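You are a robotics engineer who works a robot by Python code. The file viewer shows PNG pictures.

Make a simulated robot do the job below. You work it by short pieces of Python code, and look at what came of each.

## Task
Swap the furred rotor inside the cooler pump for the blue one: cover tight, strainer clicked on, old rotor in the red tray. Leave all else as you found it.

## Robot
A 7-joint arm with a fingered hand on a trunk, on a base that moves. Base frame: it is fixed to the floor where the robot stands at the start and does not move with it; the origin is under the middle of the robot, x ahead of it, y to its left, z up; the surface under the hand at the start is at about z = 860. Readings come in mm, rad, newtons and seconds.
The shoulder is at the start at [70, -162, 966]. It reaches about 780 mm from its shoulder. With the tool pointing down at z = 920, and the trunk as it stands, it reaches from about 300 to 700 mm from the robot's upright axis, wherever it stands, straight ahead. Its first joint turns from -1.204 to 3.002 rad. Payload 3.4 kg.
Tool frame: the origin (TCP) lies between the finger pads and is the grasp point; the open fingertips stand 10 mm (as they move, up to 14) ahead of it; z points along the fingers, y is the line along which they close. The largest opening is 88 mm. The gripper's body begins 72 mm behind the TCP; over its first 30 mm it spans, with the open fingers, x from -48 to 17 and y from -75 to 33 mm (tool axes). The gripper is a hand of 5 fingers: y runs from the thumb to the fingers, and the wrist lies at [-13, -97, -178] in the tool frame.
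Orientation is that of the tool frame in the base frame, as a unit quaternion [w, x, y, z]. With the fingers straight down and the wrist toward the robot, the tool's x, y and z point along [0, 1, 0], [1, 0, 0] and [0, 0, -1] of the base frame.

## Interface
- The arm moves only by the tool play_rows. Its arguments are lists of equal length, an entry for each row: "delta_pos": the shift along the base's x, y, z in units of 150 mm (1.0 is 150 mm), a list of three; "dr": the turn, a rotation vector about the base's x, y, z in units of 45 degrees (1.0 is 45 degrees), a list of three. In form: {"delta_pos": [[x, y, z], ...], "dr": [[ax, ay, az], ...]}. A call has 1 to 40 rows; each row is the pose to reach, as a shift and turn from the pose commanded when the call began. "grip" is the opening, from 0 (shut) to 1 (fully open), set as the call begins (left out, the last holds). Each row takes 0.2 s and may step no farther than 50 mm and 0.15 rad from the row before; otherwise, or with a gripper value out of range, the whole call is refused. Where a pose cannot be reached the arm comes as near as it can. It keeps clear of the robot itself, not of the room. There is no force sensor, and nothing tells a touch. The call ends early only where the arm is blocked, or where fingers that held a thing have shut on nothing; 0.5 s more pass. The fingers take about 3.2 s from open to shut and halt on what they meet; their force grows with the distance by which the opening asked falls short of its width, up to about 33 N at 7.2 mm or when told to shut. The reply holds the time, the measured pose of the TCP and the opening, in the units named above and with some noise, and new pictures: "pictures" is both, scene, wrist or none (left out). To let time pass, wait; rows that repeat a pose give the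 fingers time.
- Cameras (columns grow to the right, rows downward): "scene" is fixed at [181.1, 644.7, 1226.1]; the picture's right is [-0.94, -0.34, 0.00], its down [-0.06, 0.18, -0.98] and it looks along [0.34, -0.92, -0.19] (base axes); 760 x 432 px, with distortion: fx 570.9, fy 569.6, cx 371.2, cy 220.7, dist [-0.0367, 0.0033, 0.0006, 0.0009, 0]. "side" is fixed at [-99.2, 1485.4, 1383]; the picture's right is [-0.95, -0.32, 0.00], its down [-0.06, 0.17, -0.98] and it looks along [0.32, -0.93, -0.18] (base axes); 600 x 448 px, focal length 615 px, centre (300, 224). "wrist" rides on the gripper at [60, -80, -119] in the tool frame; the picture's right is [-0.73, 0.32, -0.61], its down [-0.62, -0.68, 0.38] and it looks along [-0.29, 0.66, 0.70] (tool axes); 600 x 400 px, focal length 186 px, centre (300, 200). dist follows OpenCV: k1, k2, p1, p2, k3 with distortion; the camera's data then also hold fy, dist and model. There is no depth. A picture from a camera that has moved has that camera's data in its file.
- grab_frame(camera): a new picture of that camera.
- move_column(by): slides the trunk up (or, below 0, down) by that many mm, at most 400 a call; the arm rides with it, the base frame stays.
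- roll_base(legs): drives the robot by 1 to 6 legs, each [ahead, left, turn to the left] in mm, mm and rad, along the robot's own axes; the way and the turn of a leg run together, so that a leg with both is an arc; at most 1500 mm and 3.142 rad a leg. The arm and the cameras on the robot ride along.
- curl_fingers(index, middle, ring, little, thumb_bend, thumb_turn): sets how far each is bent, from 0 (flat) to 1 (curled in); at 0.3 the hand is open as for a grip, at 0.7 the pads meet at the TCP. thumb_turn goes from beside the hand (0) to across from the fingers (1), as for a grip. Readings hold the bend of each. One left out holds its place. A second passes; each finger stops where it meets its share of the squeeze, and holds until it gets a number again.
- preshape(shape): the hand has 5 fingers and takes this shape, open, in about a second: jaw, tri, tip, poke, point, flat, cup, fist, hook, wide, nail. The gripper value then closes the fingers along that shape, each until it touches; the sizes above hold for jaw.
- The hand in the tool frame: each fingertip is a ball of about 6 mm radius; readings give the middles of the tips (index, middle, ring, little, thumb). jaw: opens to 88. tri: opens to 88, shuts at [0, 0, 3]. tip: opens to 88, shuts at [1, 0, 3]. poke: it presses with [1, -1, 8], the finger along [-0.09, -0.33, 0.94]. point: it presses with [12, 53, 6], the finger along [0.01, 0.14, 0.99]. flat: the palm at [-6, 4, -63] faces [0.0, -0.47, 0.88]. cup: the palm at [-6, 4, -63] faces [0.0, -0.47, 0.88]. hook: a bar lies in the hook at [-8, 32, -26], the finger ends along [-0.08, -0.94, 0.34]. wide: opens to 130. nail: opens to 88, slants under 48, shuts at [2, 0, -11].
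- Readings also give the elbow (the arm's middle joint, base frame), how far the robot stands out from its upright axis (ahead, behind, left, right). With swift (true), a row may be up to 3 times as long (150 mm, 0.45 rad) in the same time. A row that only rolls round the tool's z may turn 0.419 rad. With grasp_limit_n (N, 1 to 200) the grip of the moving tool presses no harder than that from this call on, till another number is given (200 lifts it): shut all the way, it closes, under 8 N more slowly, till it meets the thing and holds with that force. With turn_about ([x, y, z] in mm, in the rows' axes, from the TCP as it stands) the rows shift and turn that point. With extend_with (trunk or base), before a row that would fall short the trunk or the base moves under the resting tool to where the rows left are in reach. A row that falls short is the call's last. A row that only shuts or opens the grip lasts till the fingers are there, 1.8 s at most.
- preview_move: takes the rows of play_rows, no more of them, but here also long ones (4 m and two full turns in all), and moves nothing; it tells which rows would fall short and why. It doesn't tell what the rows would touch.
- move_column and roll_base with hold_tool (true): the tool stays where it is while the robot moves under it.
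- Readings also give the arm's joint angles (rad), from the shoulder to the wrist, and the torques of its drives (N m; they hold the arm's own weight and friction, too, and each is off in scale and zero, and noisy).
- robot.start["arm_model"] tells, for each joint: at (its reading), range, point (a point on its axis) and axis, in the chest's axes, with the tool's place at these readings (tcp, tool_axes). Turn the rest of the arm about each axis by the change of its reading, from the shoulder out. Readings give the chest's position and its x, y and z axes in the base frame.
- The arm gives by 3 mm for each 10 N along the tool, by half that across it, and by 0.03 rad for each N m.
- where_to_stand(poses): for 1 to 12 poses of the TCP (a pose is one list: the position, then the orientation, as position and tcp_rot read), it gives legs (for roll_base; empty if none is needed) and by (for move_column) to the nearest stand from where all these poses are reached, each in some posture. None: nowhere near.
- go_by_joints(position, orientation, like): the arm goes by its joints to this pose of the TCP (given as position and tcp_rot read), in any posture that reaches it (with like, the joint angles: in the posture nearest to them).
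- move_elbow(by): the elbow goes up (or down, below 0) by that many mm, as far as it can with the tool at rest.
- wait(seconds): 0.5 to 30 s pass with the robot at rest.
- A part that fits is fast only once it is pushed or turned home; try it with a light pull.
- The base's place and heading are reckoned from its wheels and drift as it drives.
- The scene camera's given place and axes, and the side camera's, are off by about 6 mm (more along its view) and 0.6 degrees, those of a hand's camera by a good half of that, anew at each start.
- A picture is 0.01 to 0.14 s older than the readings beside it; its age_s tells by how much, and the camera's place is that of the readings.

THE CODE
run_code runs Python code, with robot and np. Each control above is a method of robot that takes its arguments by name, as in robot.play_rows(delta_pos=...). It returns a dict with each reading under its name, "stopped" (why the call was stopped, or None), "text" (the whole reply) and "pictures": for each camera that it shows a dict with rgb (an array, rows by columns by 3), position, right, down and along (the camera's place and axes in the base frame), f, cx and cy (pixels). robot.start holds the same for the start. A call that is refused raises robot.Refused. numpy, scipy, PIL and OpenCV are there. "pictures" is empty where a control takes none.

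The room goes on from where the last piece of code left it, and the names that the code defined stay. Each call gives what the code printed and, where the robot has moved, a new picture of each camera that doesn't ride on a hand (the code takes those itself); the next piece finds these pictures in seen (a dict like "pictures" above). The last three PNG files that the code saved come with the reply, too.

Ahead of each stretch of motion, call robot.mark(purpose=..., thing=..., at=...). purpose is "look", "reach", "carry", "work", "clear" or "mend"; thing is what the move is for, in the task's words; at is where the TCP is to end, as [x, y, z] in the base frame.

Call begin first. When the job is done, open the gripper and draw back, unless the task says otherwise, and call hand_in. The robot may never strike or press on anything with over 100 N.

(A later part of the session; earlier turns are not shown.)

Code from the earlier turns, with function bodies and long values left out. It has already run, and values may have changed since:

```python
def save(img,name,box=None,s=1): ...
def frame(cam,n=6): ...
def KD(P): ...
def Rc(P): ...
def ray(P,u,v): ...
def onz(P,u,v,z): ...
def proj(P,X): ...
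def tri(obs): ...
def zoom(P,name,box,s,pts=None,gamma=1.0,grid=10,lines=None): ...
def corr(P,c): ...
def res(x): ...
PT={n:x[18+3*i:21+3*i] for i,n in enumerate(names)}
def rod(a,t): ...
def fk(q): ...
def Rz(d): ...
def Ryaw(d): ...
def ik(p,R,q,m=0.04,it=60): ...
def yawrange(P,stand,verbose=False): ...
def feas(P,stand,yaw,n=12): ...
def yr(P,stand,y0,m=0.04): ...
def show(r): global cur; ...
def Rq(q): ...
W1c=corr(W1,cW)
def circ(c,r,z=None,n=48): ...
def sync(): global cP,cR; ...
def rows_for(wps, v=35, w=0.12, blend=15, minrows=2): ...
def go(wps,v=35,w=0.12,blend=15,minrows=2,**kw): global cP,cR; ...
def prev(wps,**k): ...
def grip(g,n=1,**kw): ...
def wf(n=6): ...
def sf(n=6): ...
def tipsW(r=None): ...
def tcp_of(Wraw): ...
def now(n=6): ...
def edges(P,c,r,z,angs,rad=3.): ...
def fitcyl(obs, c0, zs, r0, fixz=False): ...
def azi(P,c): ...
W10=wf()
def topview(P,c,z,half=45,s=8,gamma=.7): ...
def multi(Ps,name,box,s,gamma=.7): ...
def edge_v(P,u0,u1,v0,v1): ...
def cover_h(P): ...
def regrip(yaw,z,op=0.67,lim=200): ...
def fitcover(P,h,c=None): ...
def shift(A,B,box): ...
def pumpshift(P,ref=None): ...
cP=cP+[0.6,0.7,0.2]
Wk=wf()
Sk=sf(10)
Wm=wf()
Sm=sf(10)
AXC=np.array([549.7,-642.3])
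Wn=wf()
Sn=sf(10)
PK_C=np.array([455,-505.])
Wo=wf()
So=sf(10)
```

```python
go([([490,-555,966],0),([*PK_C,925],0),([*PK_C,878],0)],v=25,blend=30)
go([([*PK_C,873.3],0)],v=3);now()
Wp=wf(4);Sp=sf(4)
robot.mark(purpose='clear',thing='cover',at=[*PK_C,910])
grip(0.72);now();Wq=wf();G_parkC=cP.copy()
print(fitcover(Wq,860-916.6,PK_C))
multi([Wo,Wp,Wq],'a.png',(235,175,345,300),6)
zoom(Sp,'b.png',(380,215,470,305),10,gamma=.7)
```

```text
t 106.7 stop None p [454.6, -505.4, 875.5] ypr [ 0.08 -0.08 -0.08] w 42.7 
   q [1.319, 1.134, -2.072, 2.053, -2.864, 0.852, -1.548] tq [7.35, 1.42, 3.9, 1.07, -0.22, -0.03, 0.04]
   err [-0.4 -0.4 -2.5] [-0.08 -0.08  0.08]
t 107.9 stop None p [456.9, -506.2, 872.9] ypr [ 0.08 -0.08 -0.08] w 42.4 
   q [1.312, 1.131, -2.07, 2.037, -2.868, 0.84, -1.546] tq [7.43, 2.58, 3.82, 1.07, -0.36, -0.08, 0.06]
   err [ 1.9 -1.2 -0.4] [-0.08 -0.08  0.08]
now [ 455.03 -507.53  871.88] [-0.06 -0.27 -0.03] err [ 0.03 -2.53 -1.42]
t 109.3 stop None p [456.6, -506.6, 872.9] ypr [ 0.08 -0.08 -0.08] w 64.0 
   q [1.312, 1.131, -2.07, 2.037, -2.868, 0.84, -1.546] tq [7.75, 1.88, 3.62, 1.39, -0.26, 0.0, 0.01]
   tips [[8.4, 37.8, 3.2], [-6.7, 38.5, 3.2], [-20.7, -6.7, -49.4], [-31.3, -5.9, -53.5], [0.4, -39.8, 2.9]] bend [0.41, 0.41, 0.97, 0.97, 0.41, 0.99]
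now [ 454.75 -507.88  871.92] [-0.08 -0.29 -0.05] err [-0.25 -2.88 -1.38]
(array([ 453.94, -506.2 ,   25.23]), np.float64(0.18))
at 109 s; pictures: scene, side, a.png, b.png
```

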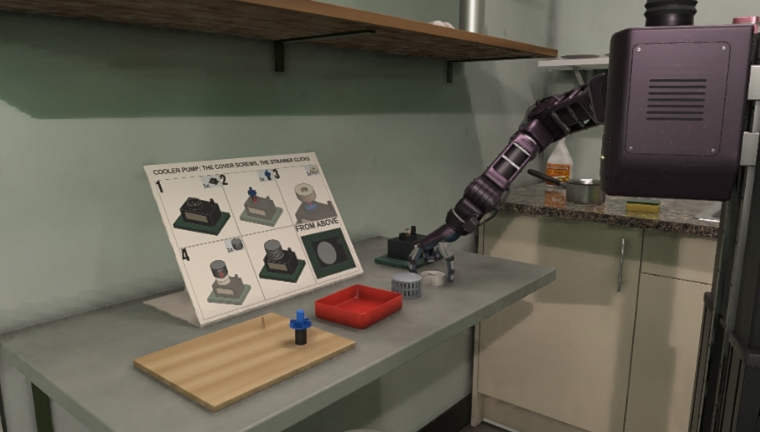

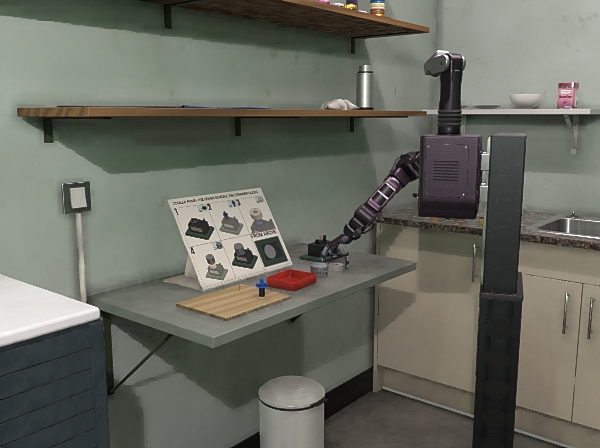

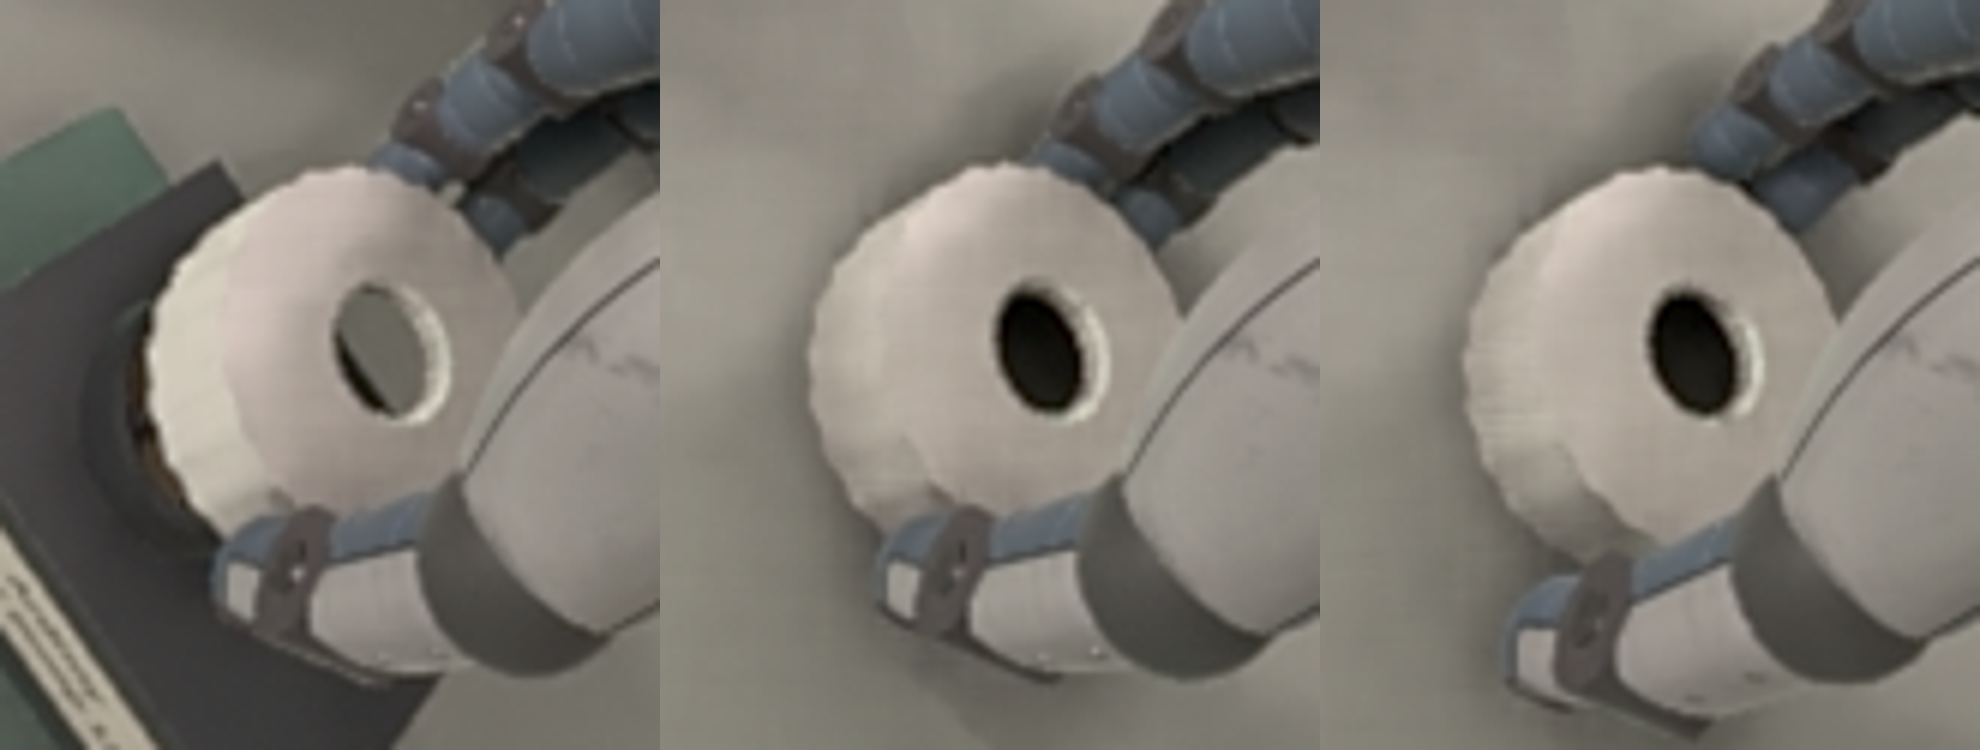

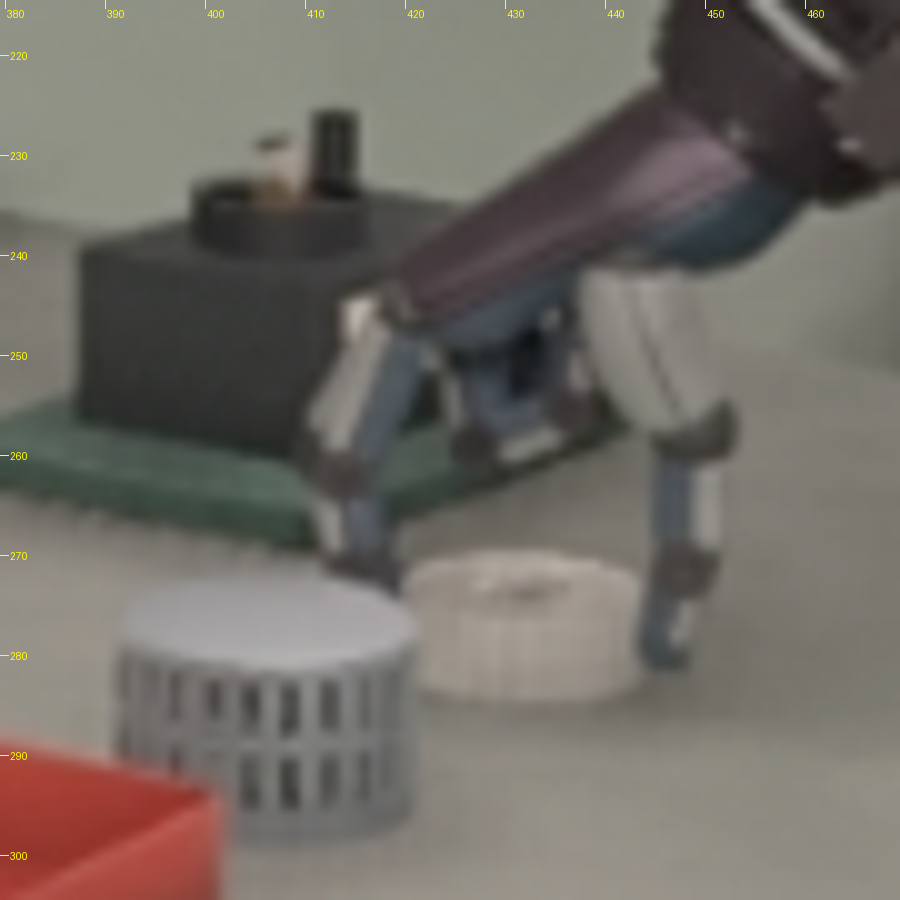

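```python
go([([*PK_C,900],0)],v=22);Wq2=wf(4);print(fitcover(Wq2,860-916.6,PK_C))
robot.mark(purpose='reach',thing='old rotor',at=[*AXC,938.5])
cP=cP+[-0.2,-0.8,-0.4]
go([([470,-530,955],-5),([535,-620,972],-17),([*AXC,960],-20)],v=30,blend=30,grip=0.3);print(cur['fingertips']);now()
Wr=wf(10);Sr=sf(10)
zoom(Wr,'a.png',(235,190,335,290),11,gamma=.55,pts=np.vstack([proj(Wr,circ(AXC,21,928.5)),proj(Wr,circ(AXC,5.75,940,16))]))
zoom(Sr,'b.png',(375,195,445,265),14,gamma=.7,pts=proj(Sr,tipsW()))
```

```text
t 110.3 stop None p [455.5, -505.6, 900.2] ypr [ 0.08 -0.08 -0.08] w 64.0 
   q [1.382, 1.173, -2.061, 2.105, -2.784, 0.876, -1.614] tq [8.11, 1.92, 3.95, 0.91, -0.22, -0.12, 0.01]
   err [ 0.5 -0.6  0.2] [-0.08 -0.08  0.08]
(array([ 453.63, -506.75,   25.39]), np.float64(0.15))
t 112.6 stop None p [550.2, -640.7, 960.7] ypr [-20.04   0.23  -0.12] w 26.7 
   q [1.555, 1.201, -1.962, 1.662, -2.274, 0.813, -1.937] tq [8.17, -0.31, 4.67, -0.29, -0.31, -0.26, 0.07]
   err [0.5 1.6 0.7] [-0.04  0.25 -0.04]
[[7.4, 19.5, 3.2], [-7.0, 19.3, 4.2], [-20.4, -6.0, -46.1], [-30.0, -7.0, -51.6], [-0.3, -19.7, 2.2]]
now [ 549.98 -641.91  961.97] [-20.12  -0.08   0.02] err [0.28 0.39 1.97]
at 113 s; pictures: scene, side, a.png, b.png
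```

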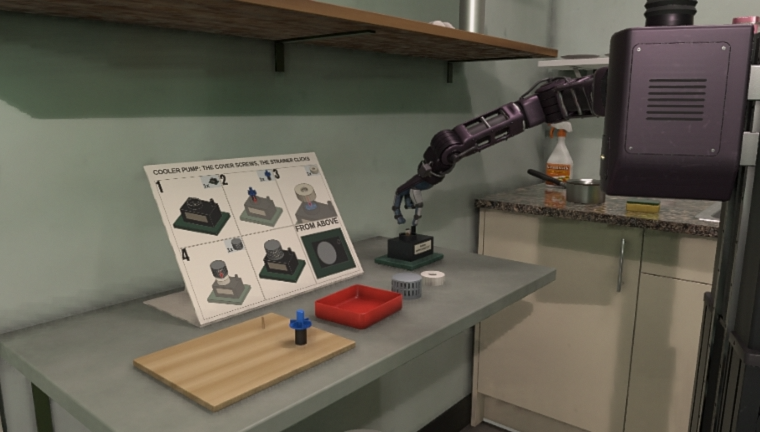

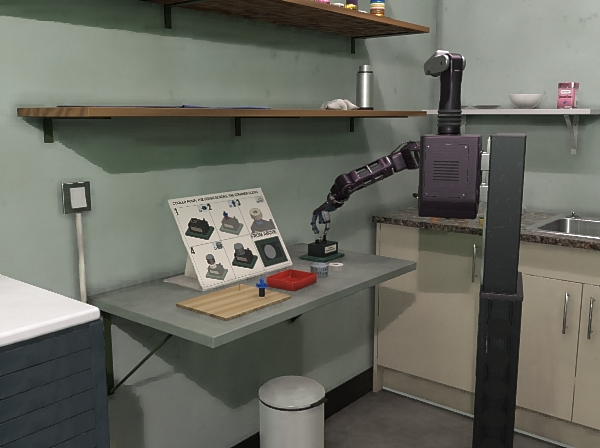

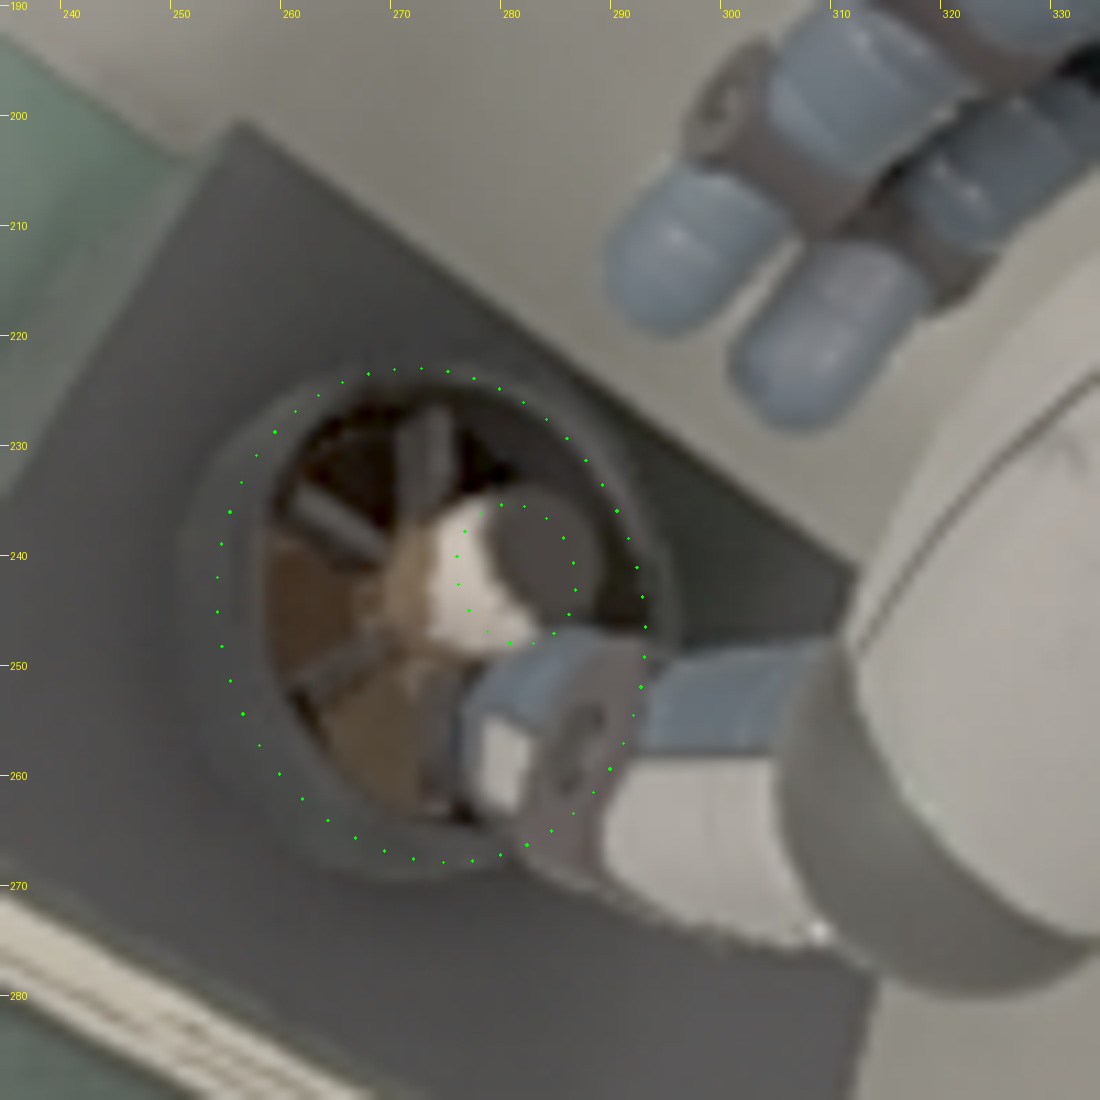

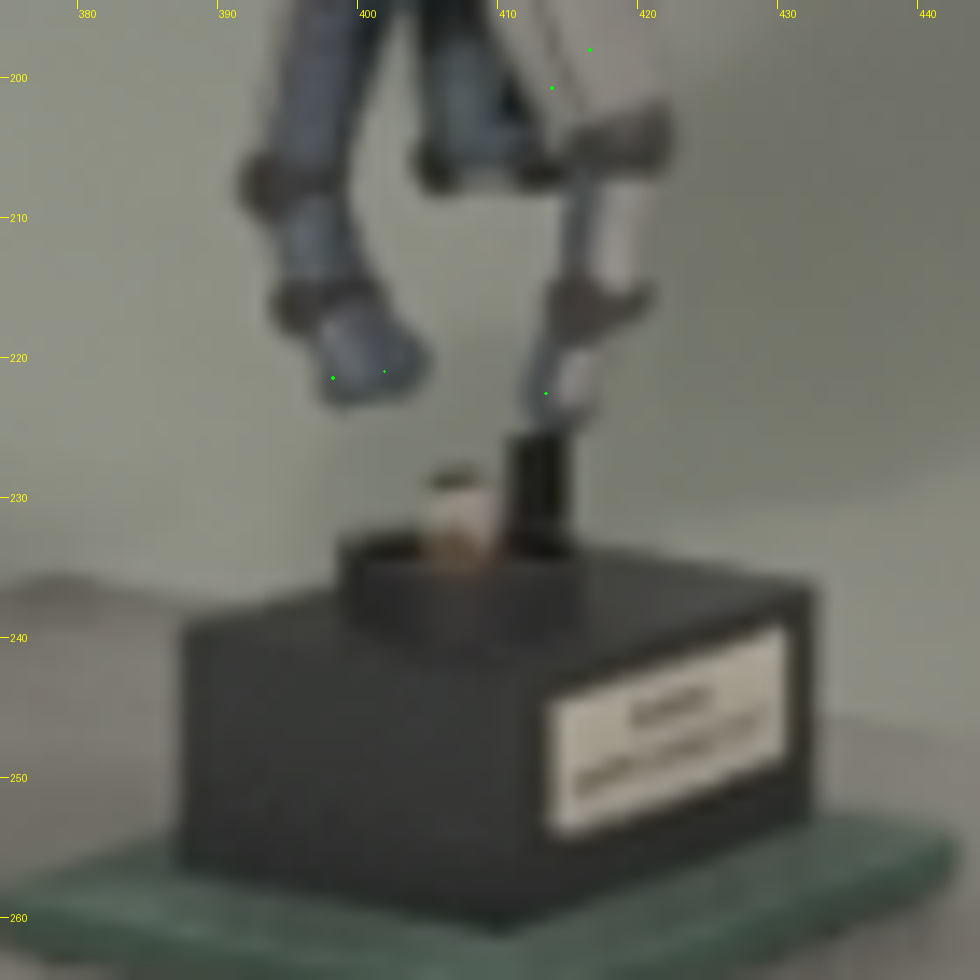

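```python
print('stem',tri([(Wr,284,240.2),(Sr,406.6,228.8)]),tri([(Wr,284,240.2),(W10,283.5,239.5),(Sr,406.6,228.8)]))
go([([*AXC,938.7],-20)],v=8,grip=0.23);print(cur['fingertips']);now()
Ws=wf(8);Ss=sf(8)
grip(0.0,grasp_limit_n=10);now()
Wt=wf(8);St=sf(8)
multi([Ws,Wt],'a.png',(250,185,335,275),10,gamma=.55)
multi([Ss,St],'b.png',(385,205,430,250),18)
```

```text
stem (array([ 551.5 , -644.68,  940.09]), [0.1, 0.1]) (array([ 551.27, -643.6 ,  940.34]), [0.8, 0.8, 0.2])
t 114.0 stop None p [550.7, -642.2, 939.5] ypr [-20.04   0.13  -0.19] w 17.5 
   q [1.499, 1.18, -1.967, 1.627, -2.321, 0.766, -1.895] tq [8.44, 0.02, 4.65, -0.03, -0.29, -0.09, 0.11]
   err [1.  0.1 0.8] [-0.13  0.19 -0.04]
[[8.1, 16.1, 3.9], [-6.9, 16.9, 3.5], [-20.6, -6.2, -47.5], [-31.3, -6.6, -52.5], [0.4, -15.8, 3.0]]
now [ 550.37 -643.39  939.36] [-19.97  -0.15  -0.07] err [ 0.67 -1.09  0.66]
t 115.6 stop None p [550.2, -642.2, 939.4] ypr [-20.04   0.16  -0.03] w 2.0 
   q [1.497, 1.178, -1.965, 1.627, -2.323, 0.766, -1.892] tq [9.67, 0.7, 4.72, -0.49, -0.31, -0.06, -0.03]
   tips [[8.0, 4.9, 3.6], [-7.7, 7.6, 3.1], [-20.8, -5.2, -49.5], [-30.1, -6.1, -55.3], [-0.5, -9.4, 3.0]] bend [0.69, 0.68, 0.98, 0.99, 0.69, 1.0]
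now [ 549.69 -641.66  939.04] [-20.12  -0.07   0.04] err [-0.01  0.64  0.34]
at 116 s; pictures: scene, side, a.png, b.png
```

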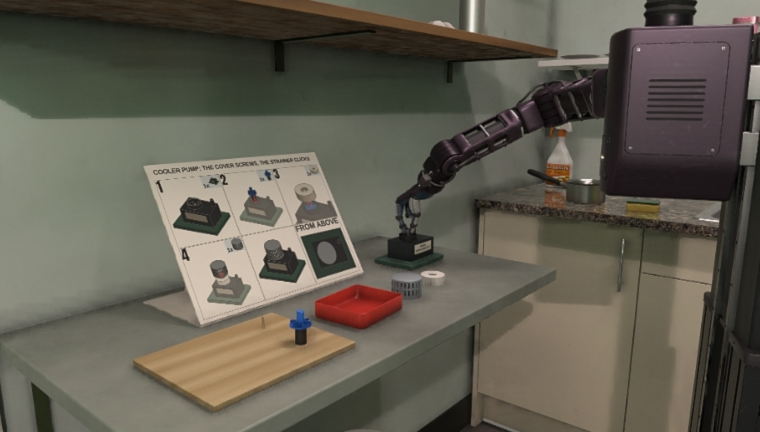

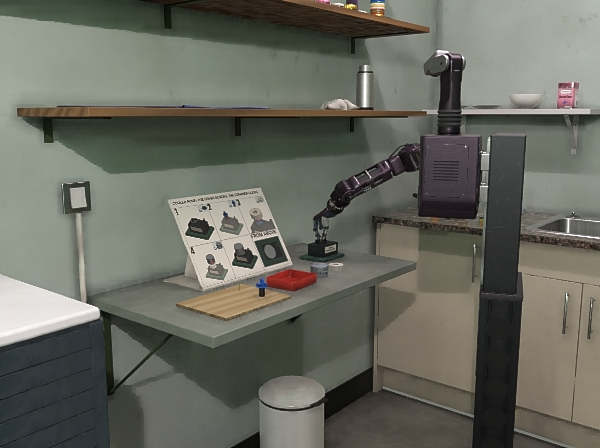

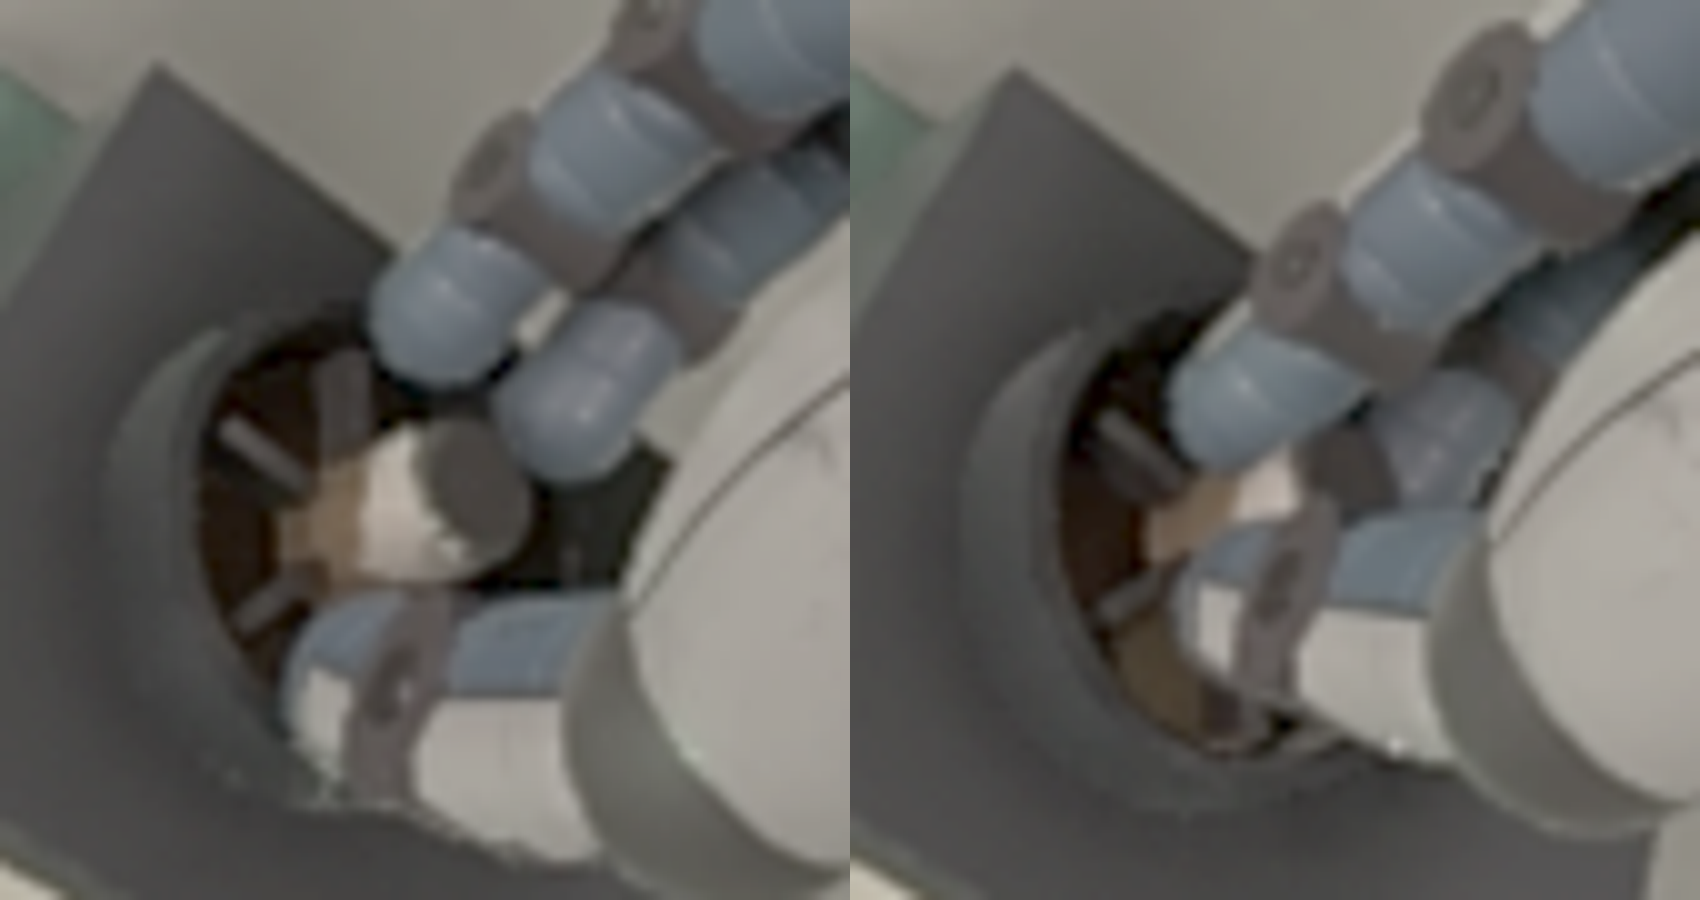

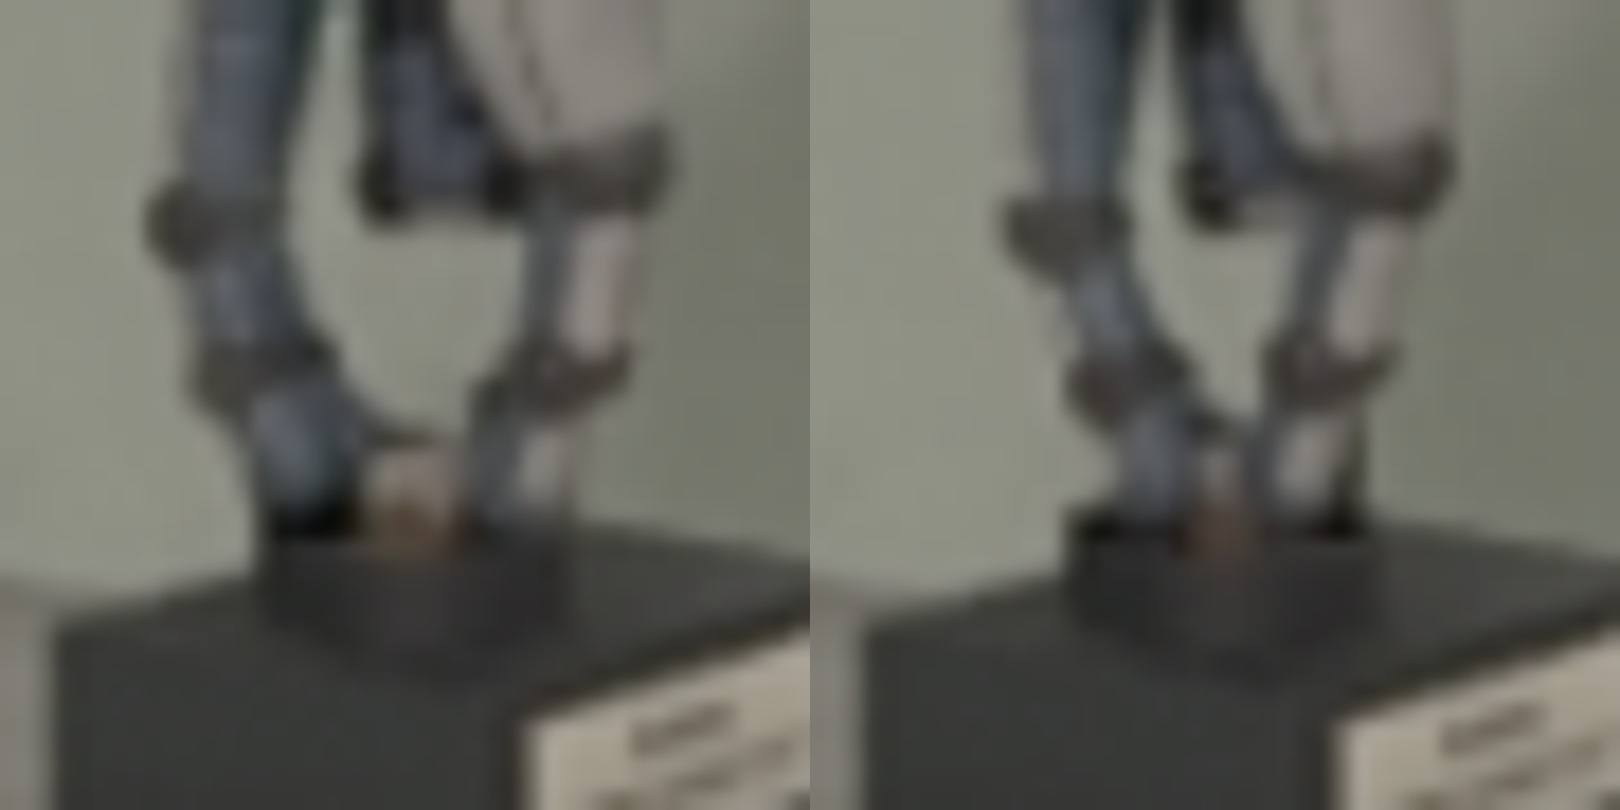

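```python
G_old=dict(cmd=cP.copy(),tips=cur['fingertips'])
robot.mark(purpose='work',thing='old rotor',at=[*AXC,998])
go([([*AXC,958],-20)],v=4);print(cur['fingertips']);now()
Wu=wf(8);Su=sf(8);pumpshift(Su)
multi([Wt,Wu],'a.png',(240,185,335,285),9,gamma=.55)
multi([St,Su],'b.png',(385,200,430,250),18)
```

```text
t 117.2 stop None p [550.2, -643.1, 958.5] ypr [-20.04   0.16  -0.03] w 1.3 
   q [1.538, 1.203, -1.953, 1.658, -2.286, 0.805, -1.934] tq [9.46, 1.04, 4.82, -0.15, -0.2, -0.08, -0.04]
   err [ 0.5 -0.8  0.5] [ 0.03  0.16 -0.04]
[[8.0, 4.9, 3.6], [-7.7, 7.6, 3.1], [-20.9, -5.4, -54.9], [-31.2, -5.0, -59.2], [0.0, -8.2, 1.9]]
now [ 547.8  -643.24  956.12] [-20.04  -0.12   0.03] err [-1.9  -0.94 -1.88]
pump px shift L,label,R [ 0.53 -0.03] [ 0.58 -0.09] [ 0.26 -0.08]
at 117 s; pictures: scene, side, a.png, b.png
```

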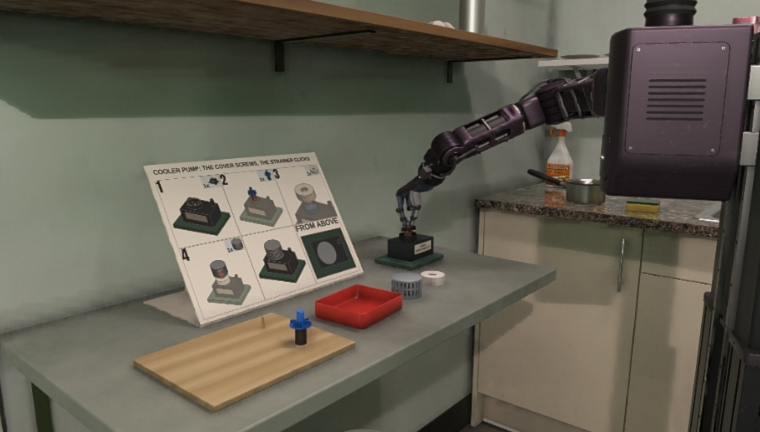

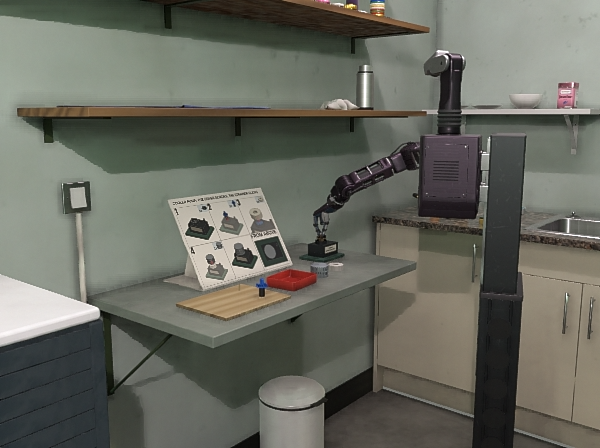

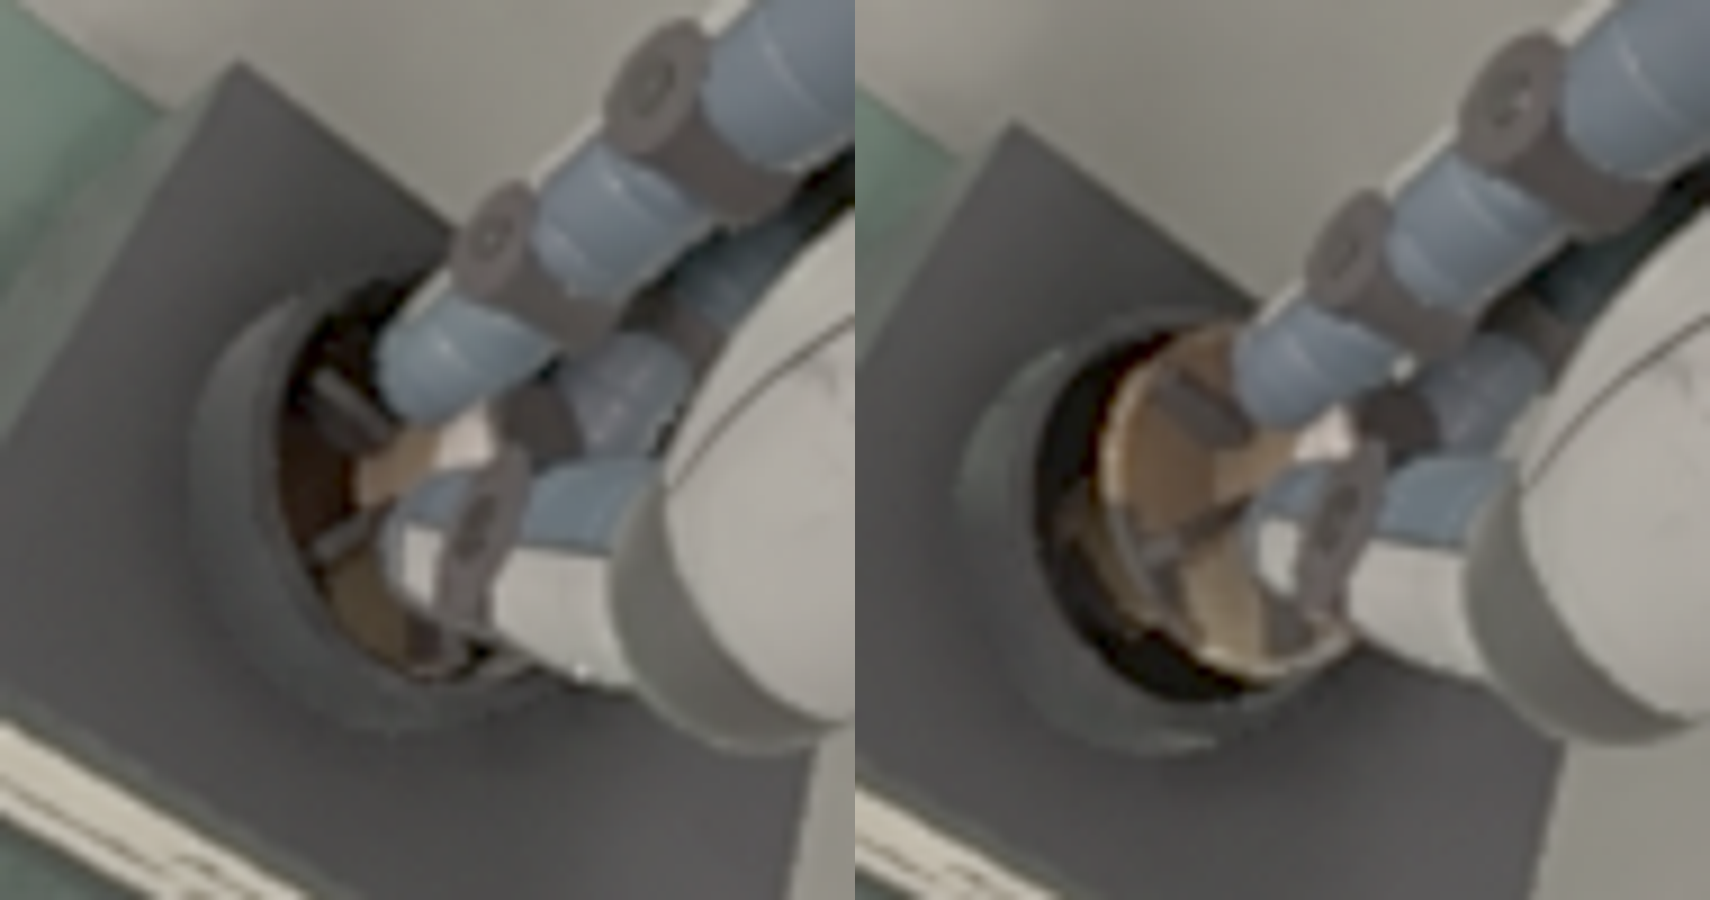

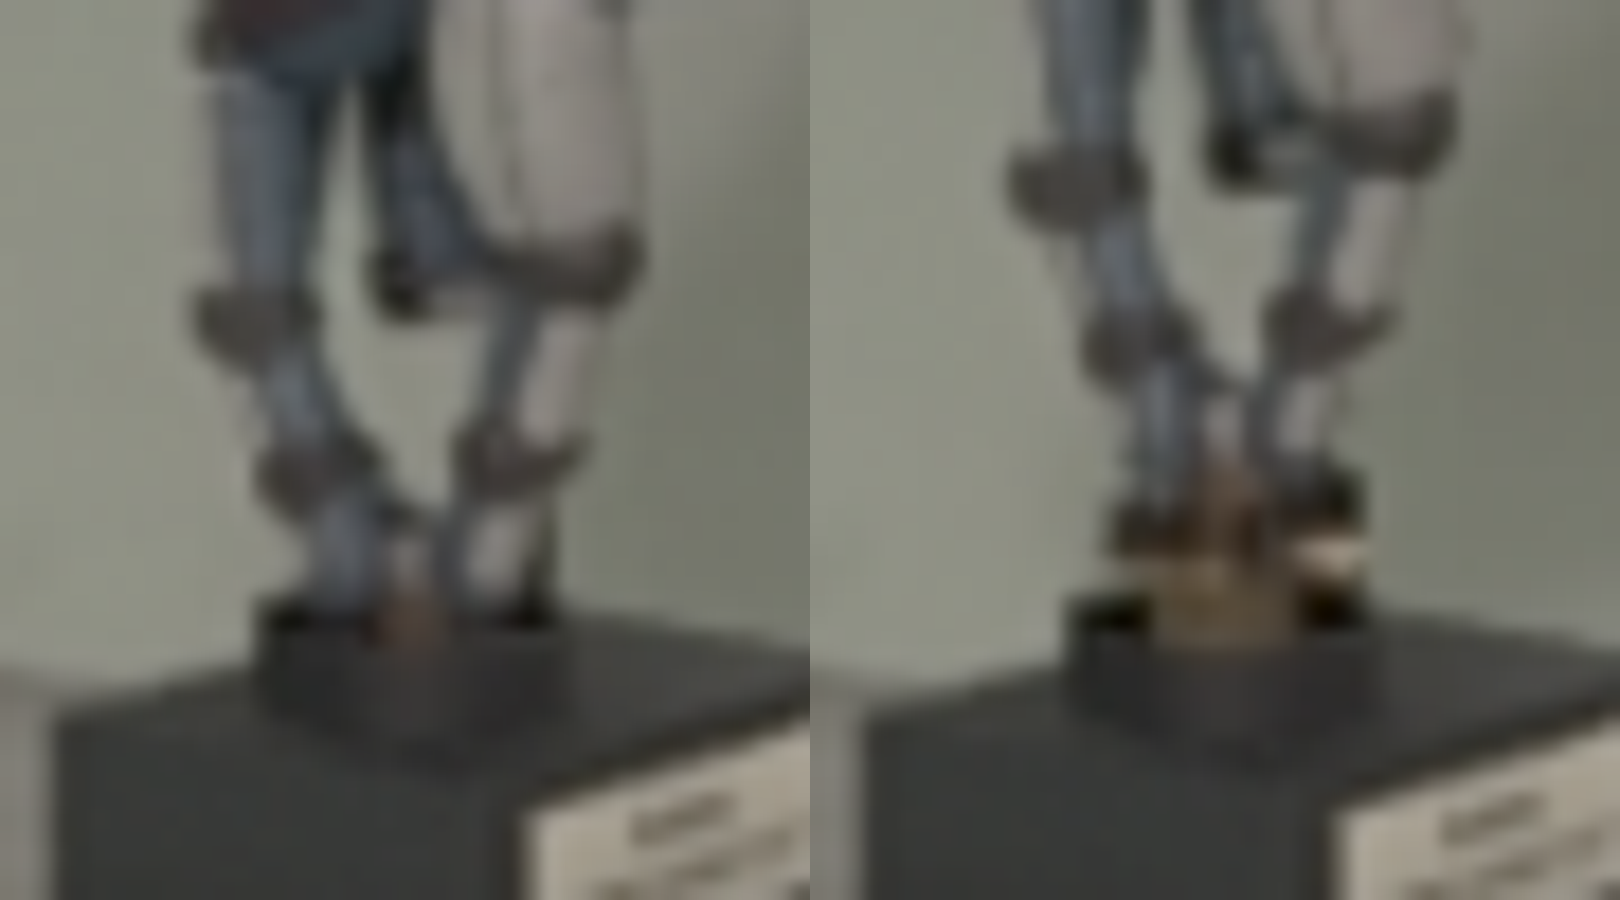

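```python
go([([*AXC,998],-20)],v=9);print(cur['fingertips']);now()
Wv=wf(10);Sv=sf(10);pumpshift(Sv)
zoom(Wv,'a.png',(225,195,325,285),11,gamma=.5)
zoom(Sv,'b.png',(380,190,440,255),15,gamma=.6)
print([onz(W1c,u,v,888) for u,v in [(30,211),(128,174),(182,233),(105,285)]])
```

```text
t 118.8 stop None p [548.5, -641.9, 997.9] ypr [-20.04   0.16  -0.03] w 1.3 
   q [1.669, 1.234, -1.972, 1.714, -2.197, 0.888, -2.007] tq [8.88, -0.9, 5.2, -0.19, -0.23, -0.22, -0.01]
   err [-1.2  0.4 -0.1] [ 0.03  0.16 -0.04]
[[8.0, 4.9, 3.6], [-7.7, 7.6, 3.1], [-20.9, -5.4, -54.9], [-31.2, -5.0, -59.2], [0.0, -8.2, 1.9]]
now [ 548.71 -641.24  998.14] [-20.11  -0.13   0.01] err [-0.99  1.06  0.14]
pump px shift L,label,R [ 0.52 -0.  ] [ 0.61 -0.11] [ 0.28 -0.16]
[array([ 495.68, -199.45,  888.  ]), array([ 597.85, -222.66,  888.  ]), array([ 566.22, -344.  ,  888.  ]), array([ 464.45, -318.74,  888.  ])]
at 119 s; pictures: scene, side, a.png, b.png
```

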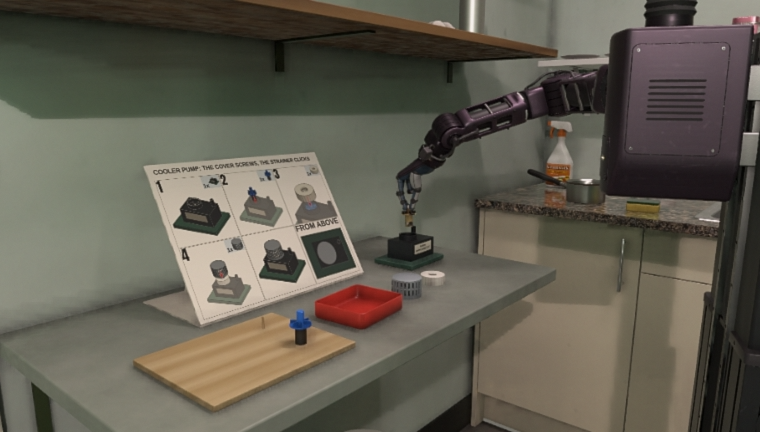

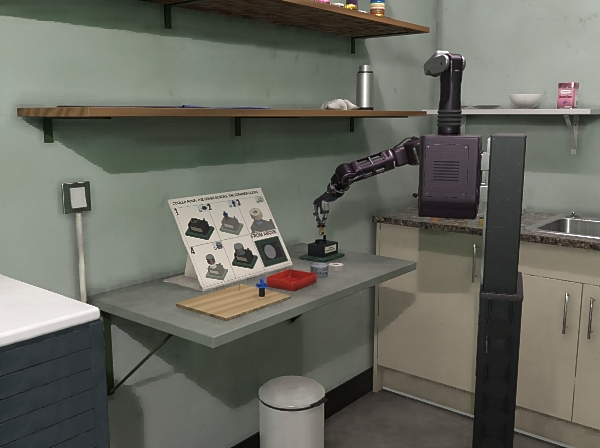

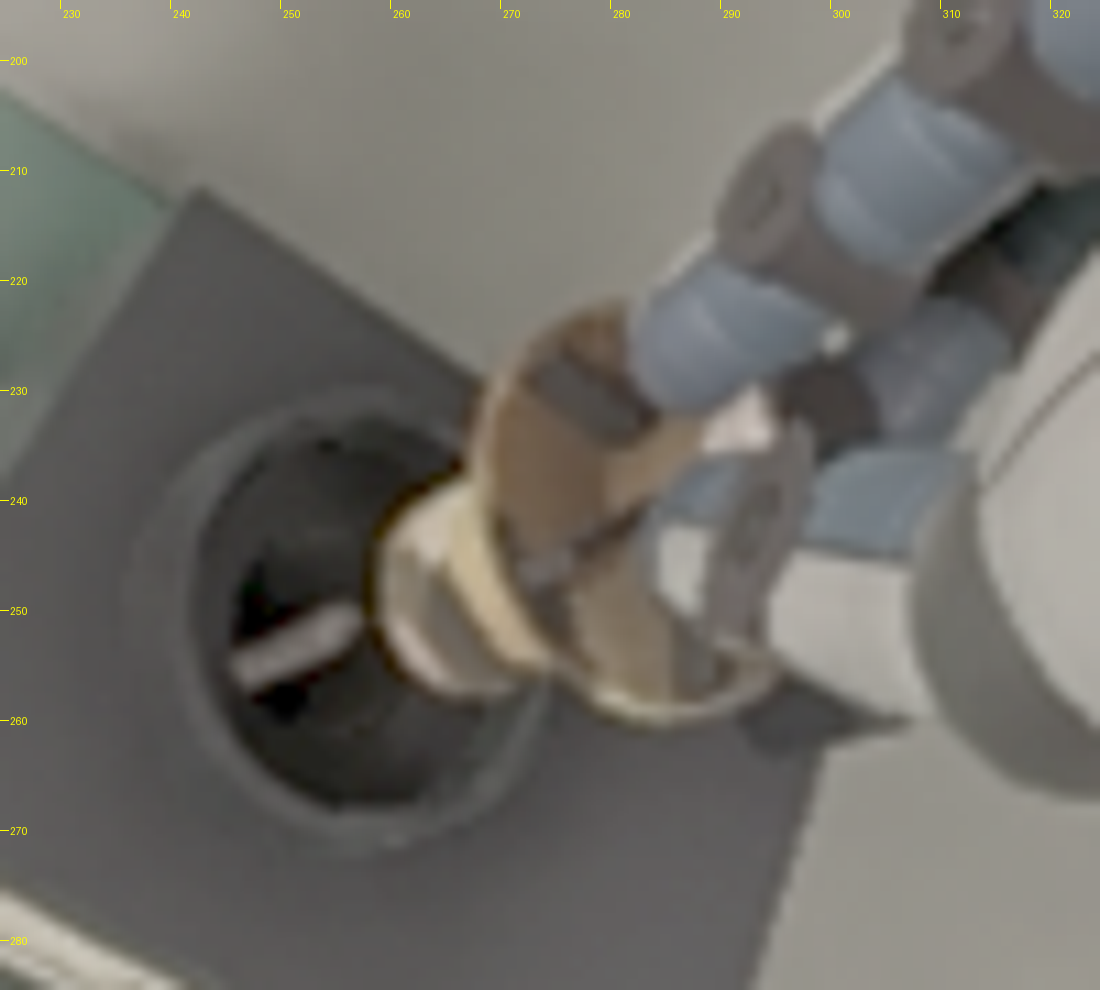

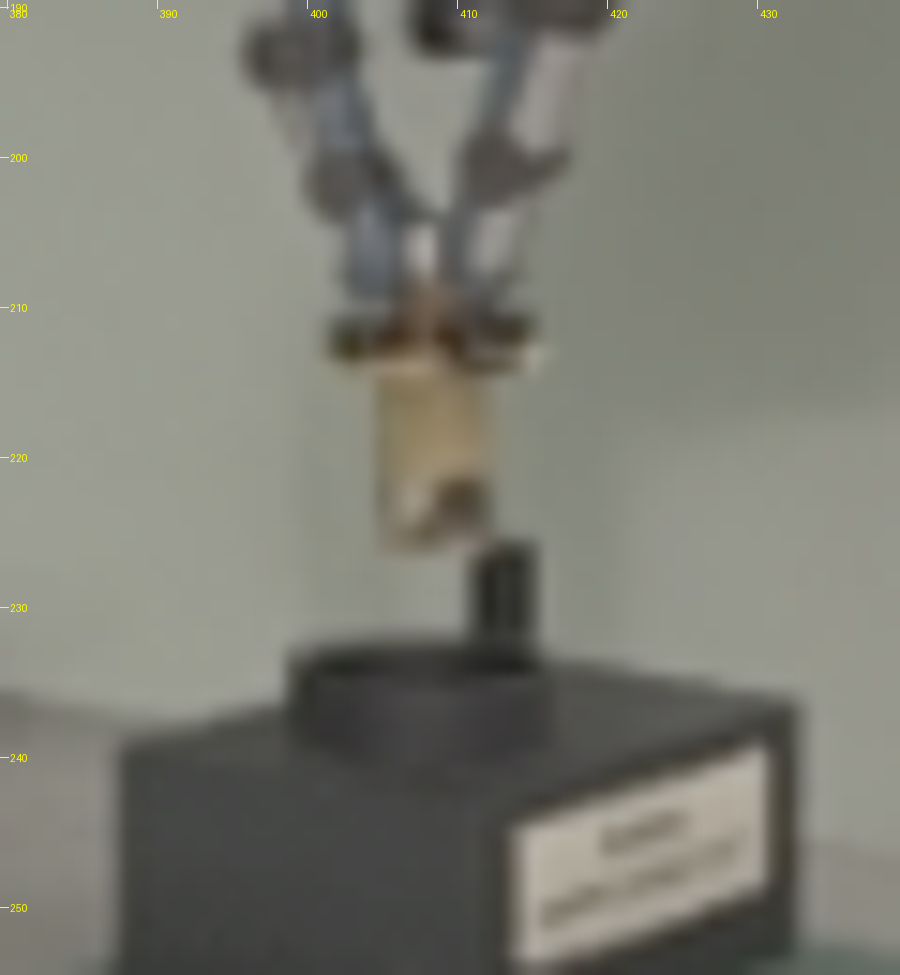

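```python
print([ (z,proj(Wv,[*AXC,z])) for z in (916,920,924,928)],[(z,proj(Sv,[*AXC,z])) for z in (928,944,948,999)])
TR=np.array([531,-271.])
robot.mark(purpose='carry',thing='old rotor',at=[*TR,914])
go([([525,-560,998],-18),([522,-350,975],-5),([*TR,960],0),([*TR,921],0)],v=35,blend=35);print(cur['fingertips']);now()
Ww=wf(6);Sw=sf(6)
zoom(Ww,'a.png',(0,0,600,400),2,gamma=.7,grid=50,pts=proj(Ww,[PT['rt'],PT['rd'],PT['b1'],PT['b2']]))
zoom(Sw,'b.png',(285,240,410,350),8,gamma=.7,pts=proj(Sw,circ(TR,9,862,16)))
```

```text
[(916, array([[253.72, 252.81]])), (920, array([[255.26, 252.14]])), (924, array([[256.85, 251.46]])), (928, array([[258.47, 250.76]]))] [(928, array([[406.94, 233.97]])), (944, array([[407.02, 227.44]])), (948, array([[407.03, 225.8 ]])), (999, array([[407.27, 204.77]]))]
t 121.9 stop None p [532.5, -271.8, 920.7] ypr [-0.08  0.    0.16] w 0.4 
   q [1.497, 0.368, -2.04, 1.791, -2.477, 1.157, -1.337] tq [11.9, -0.18, 4.41, 0.37, -0.47, 0.2, 0.1]
   err [ 1.5 -0.8 -0.3] [ 0.16  0.   -0.08]
[[6.8, 5.2, 4.2], [-5.3, 9.6, 2.9], [-20.9, -5.4, -54.9], [-31.2, -5.0, -59.2], [-1.5, -7.7, 3.0]]
now [ 530.66 -271.38  922.26] [-0.07 -0.1   0.14] err [-0.34 -0.38  1.26]
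at 122 s; pictures: scene, side, a.png, b.png
```

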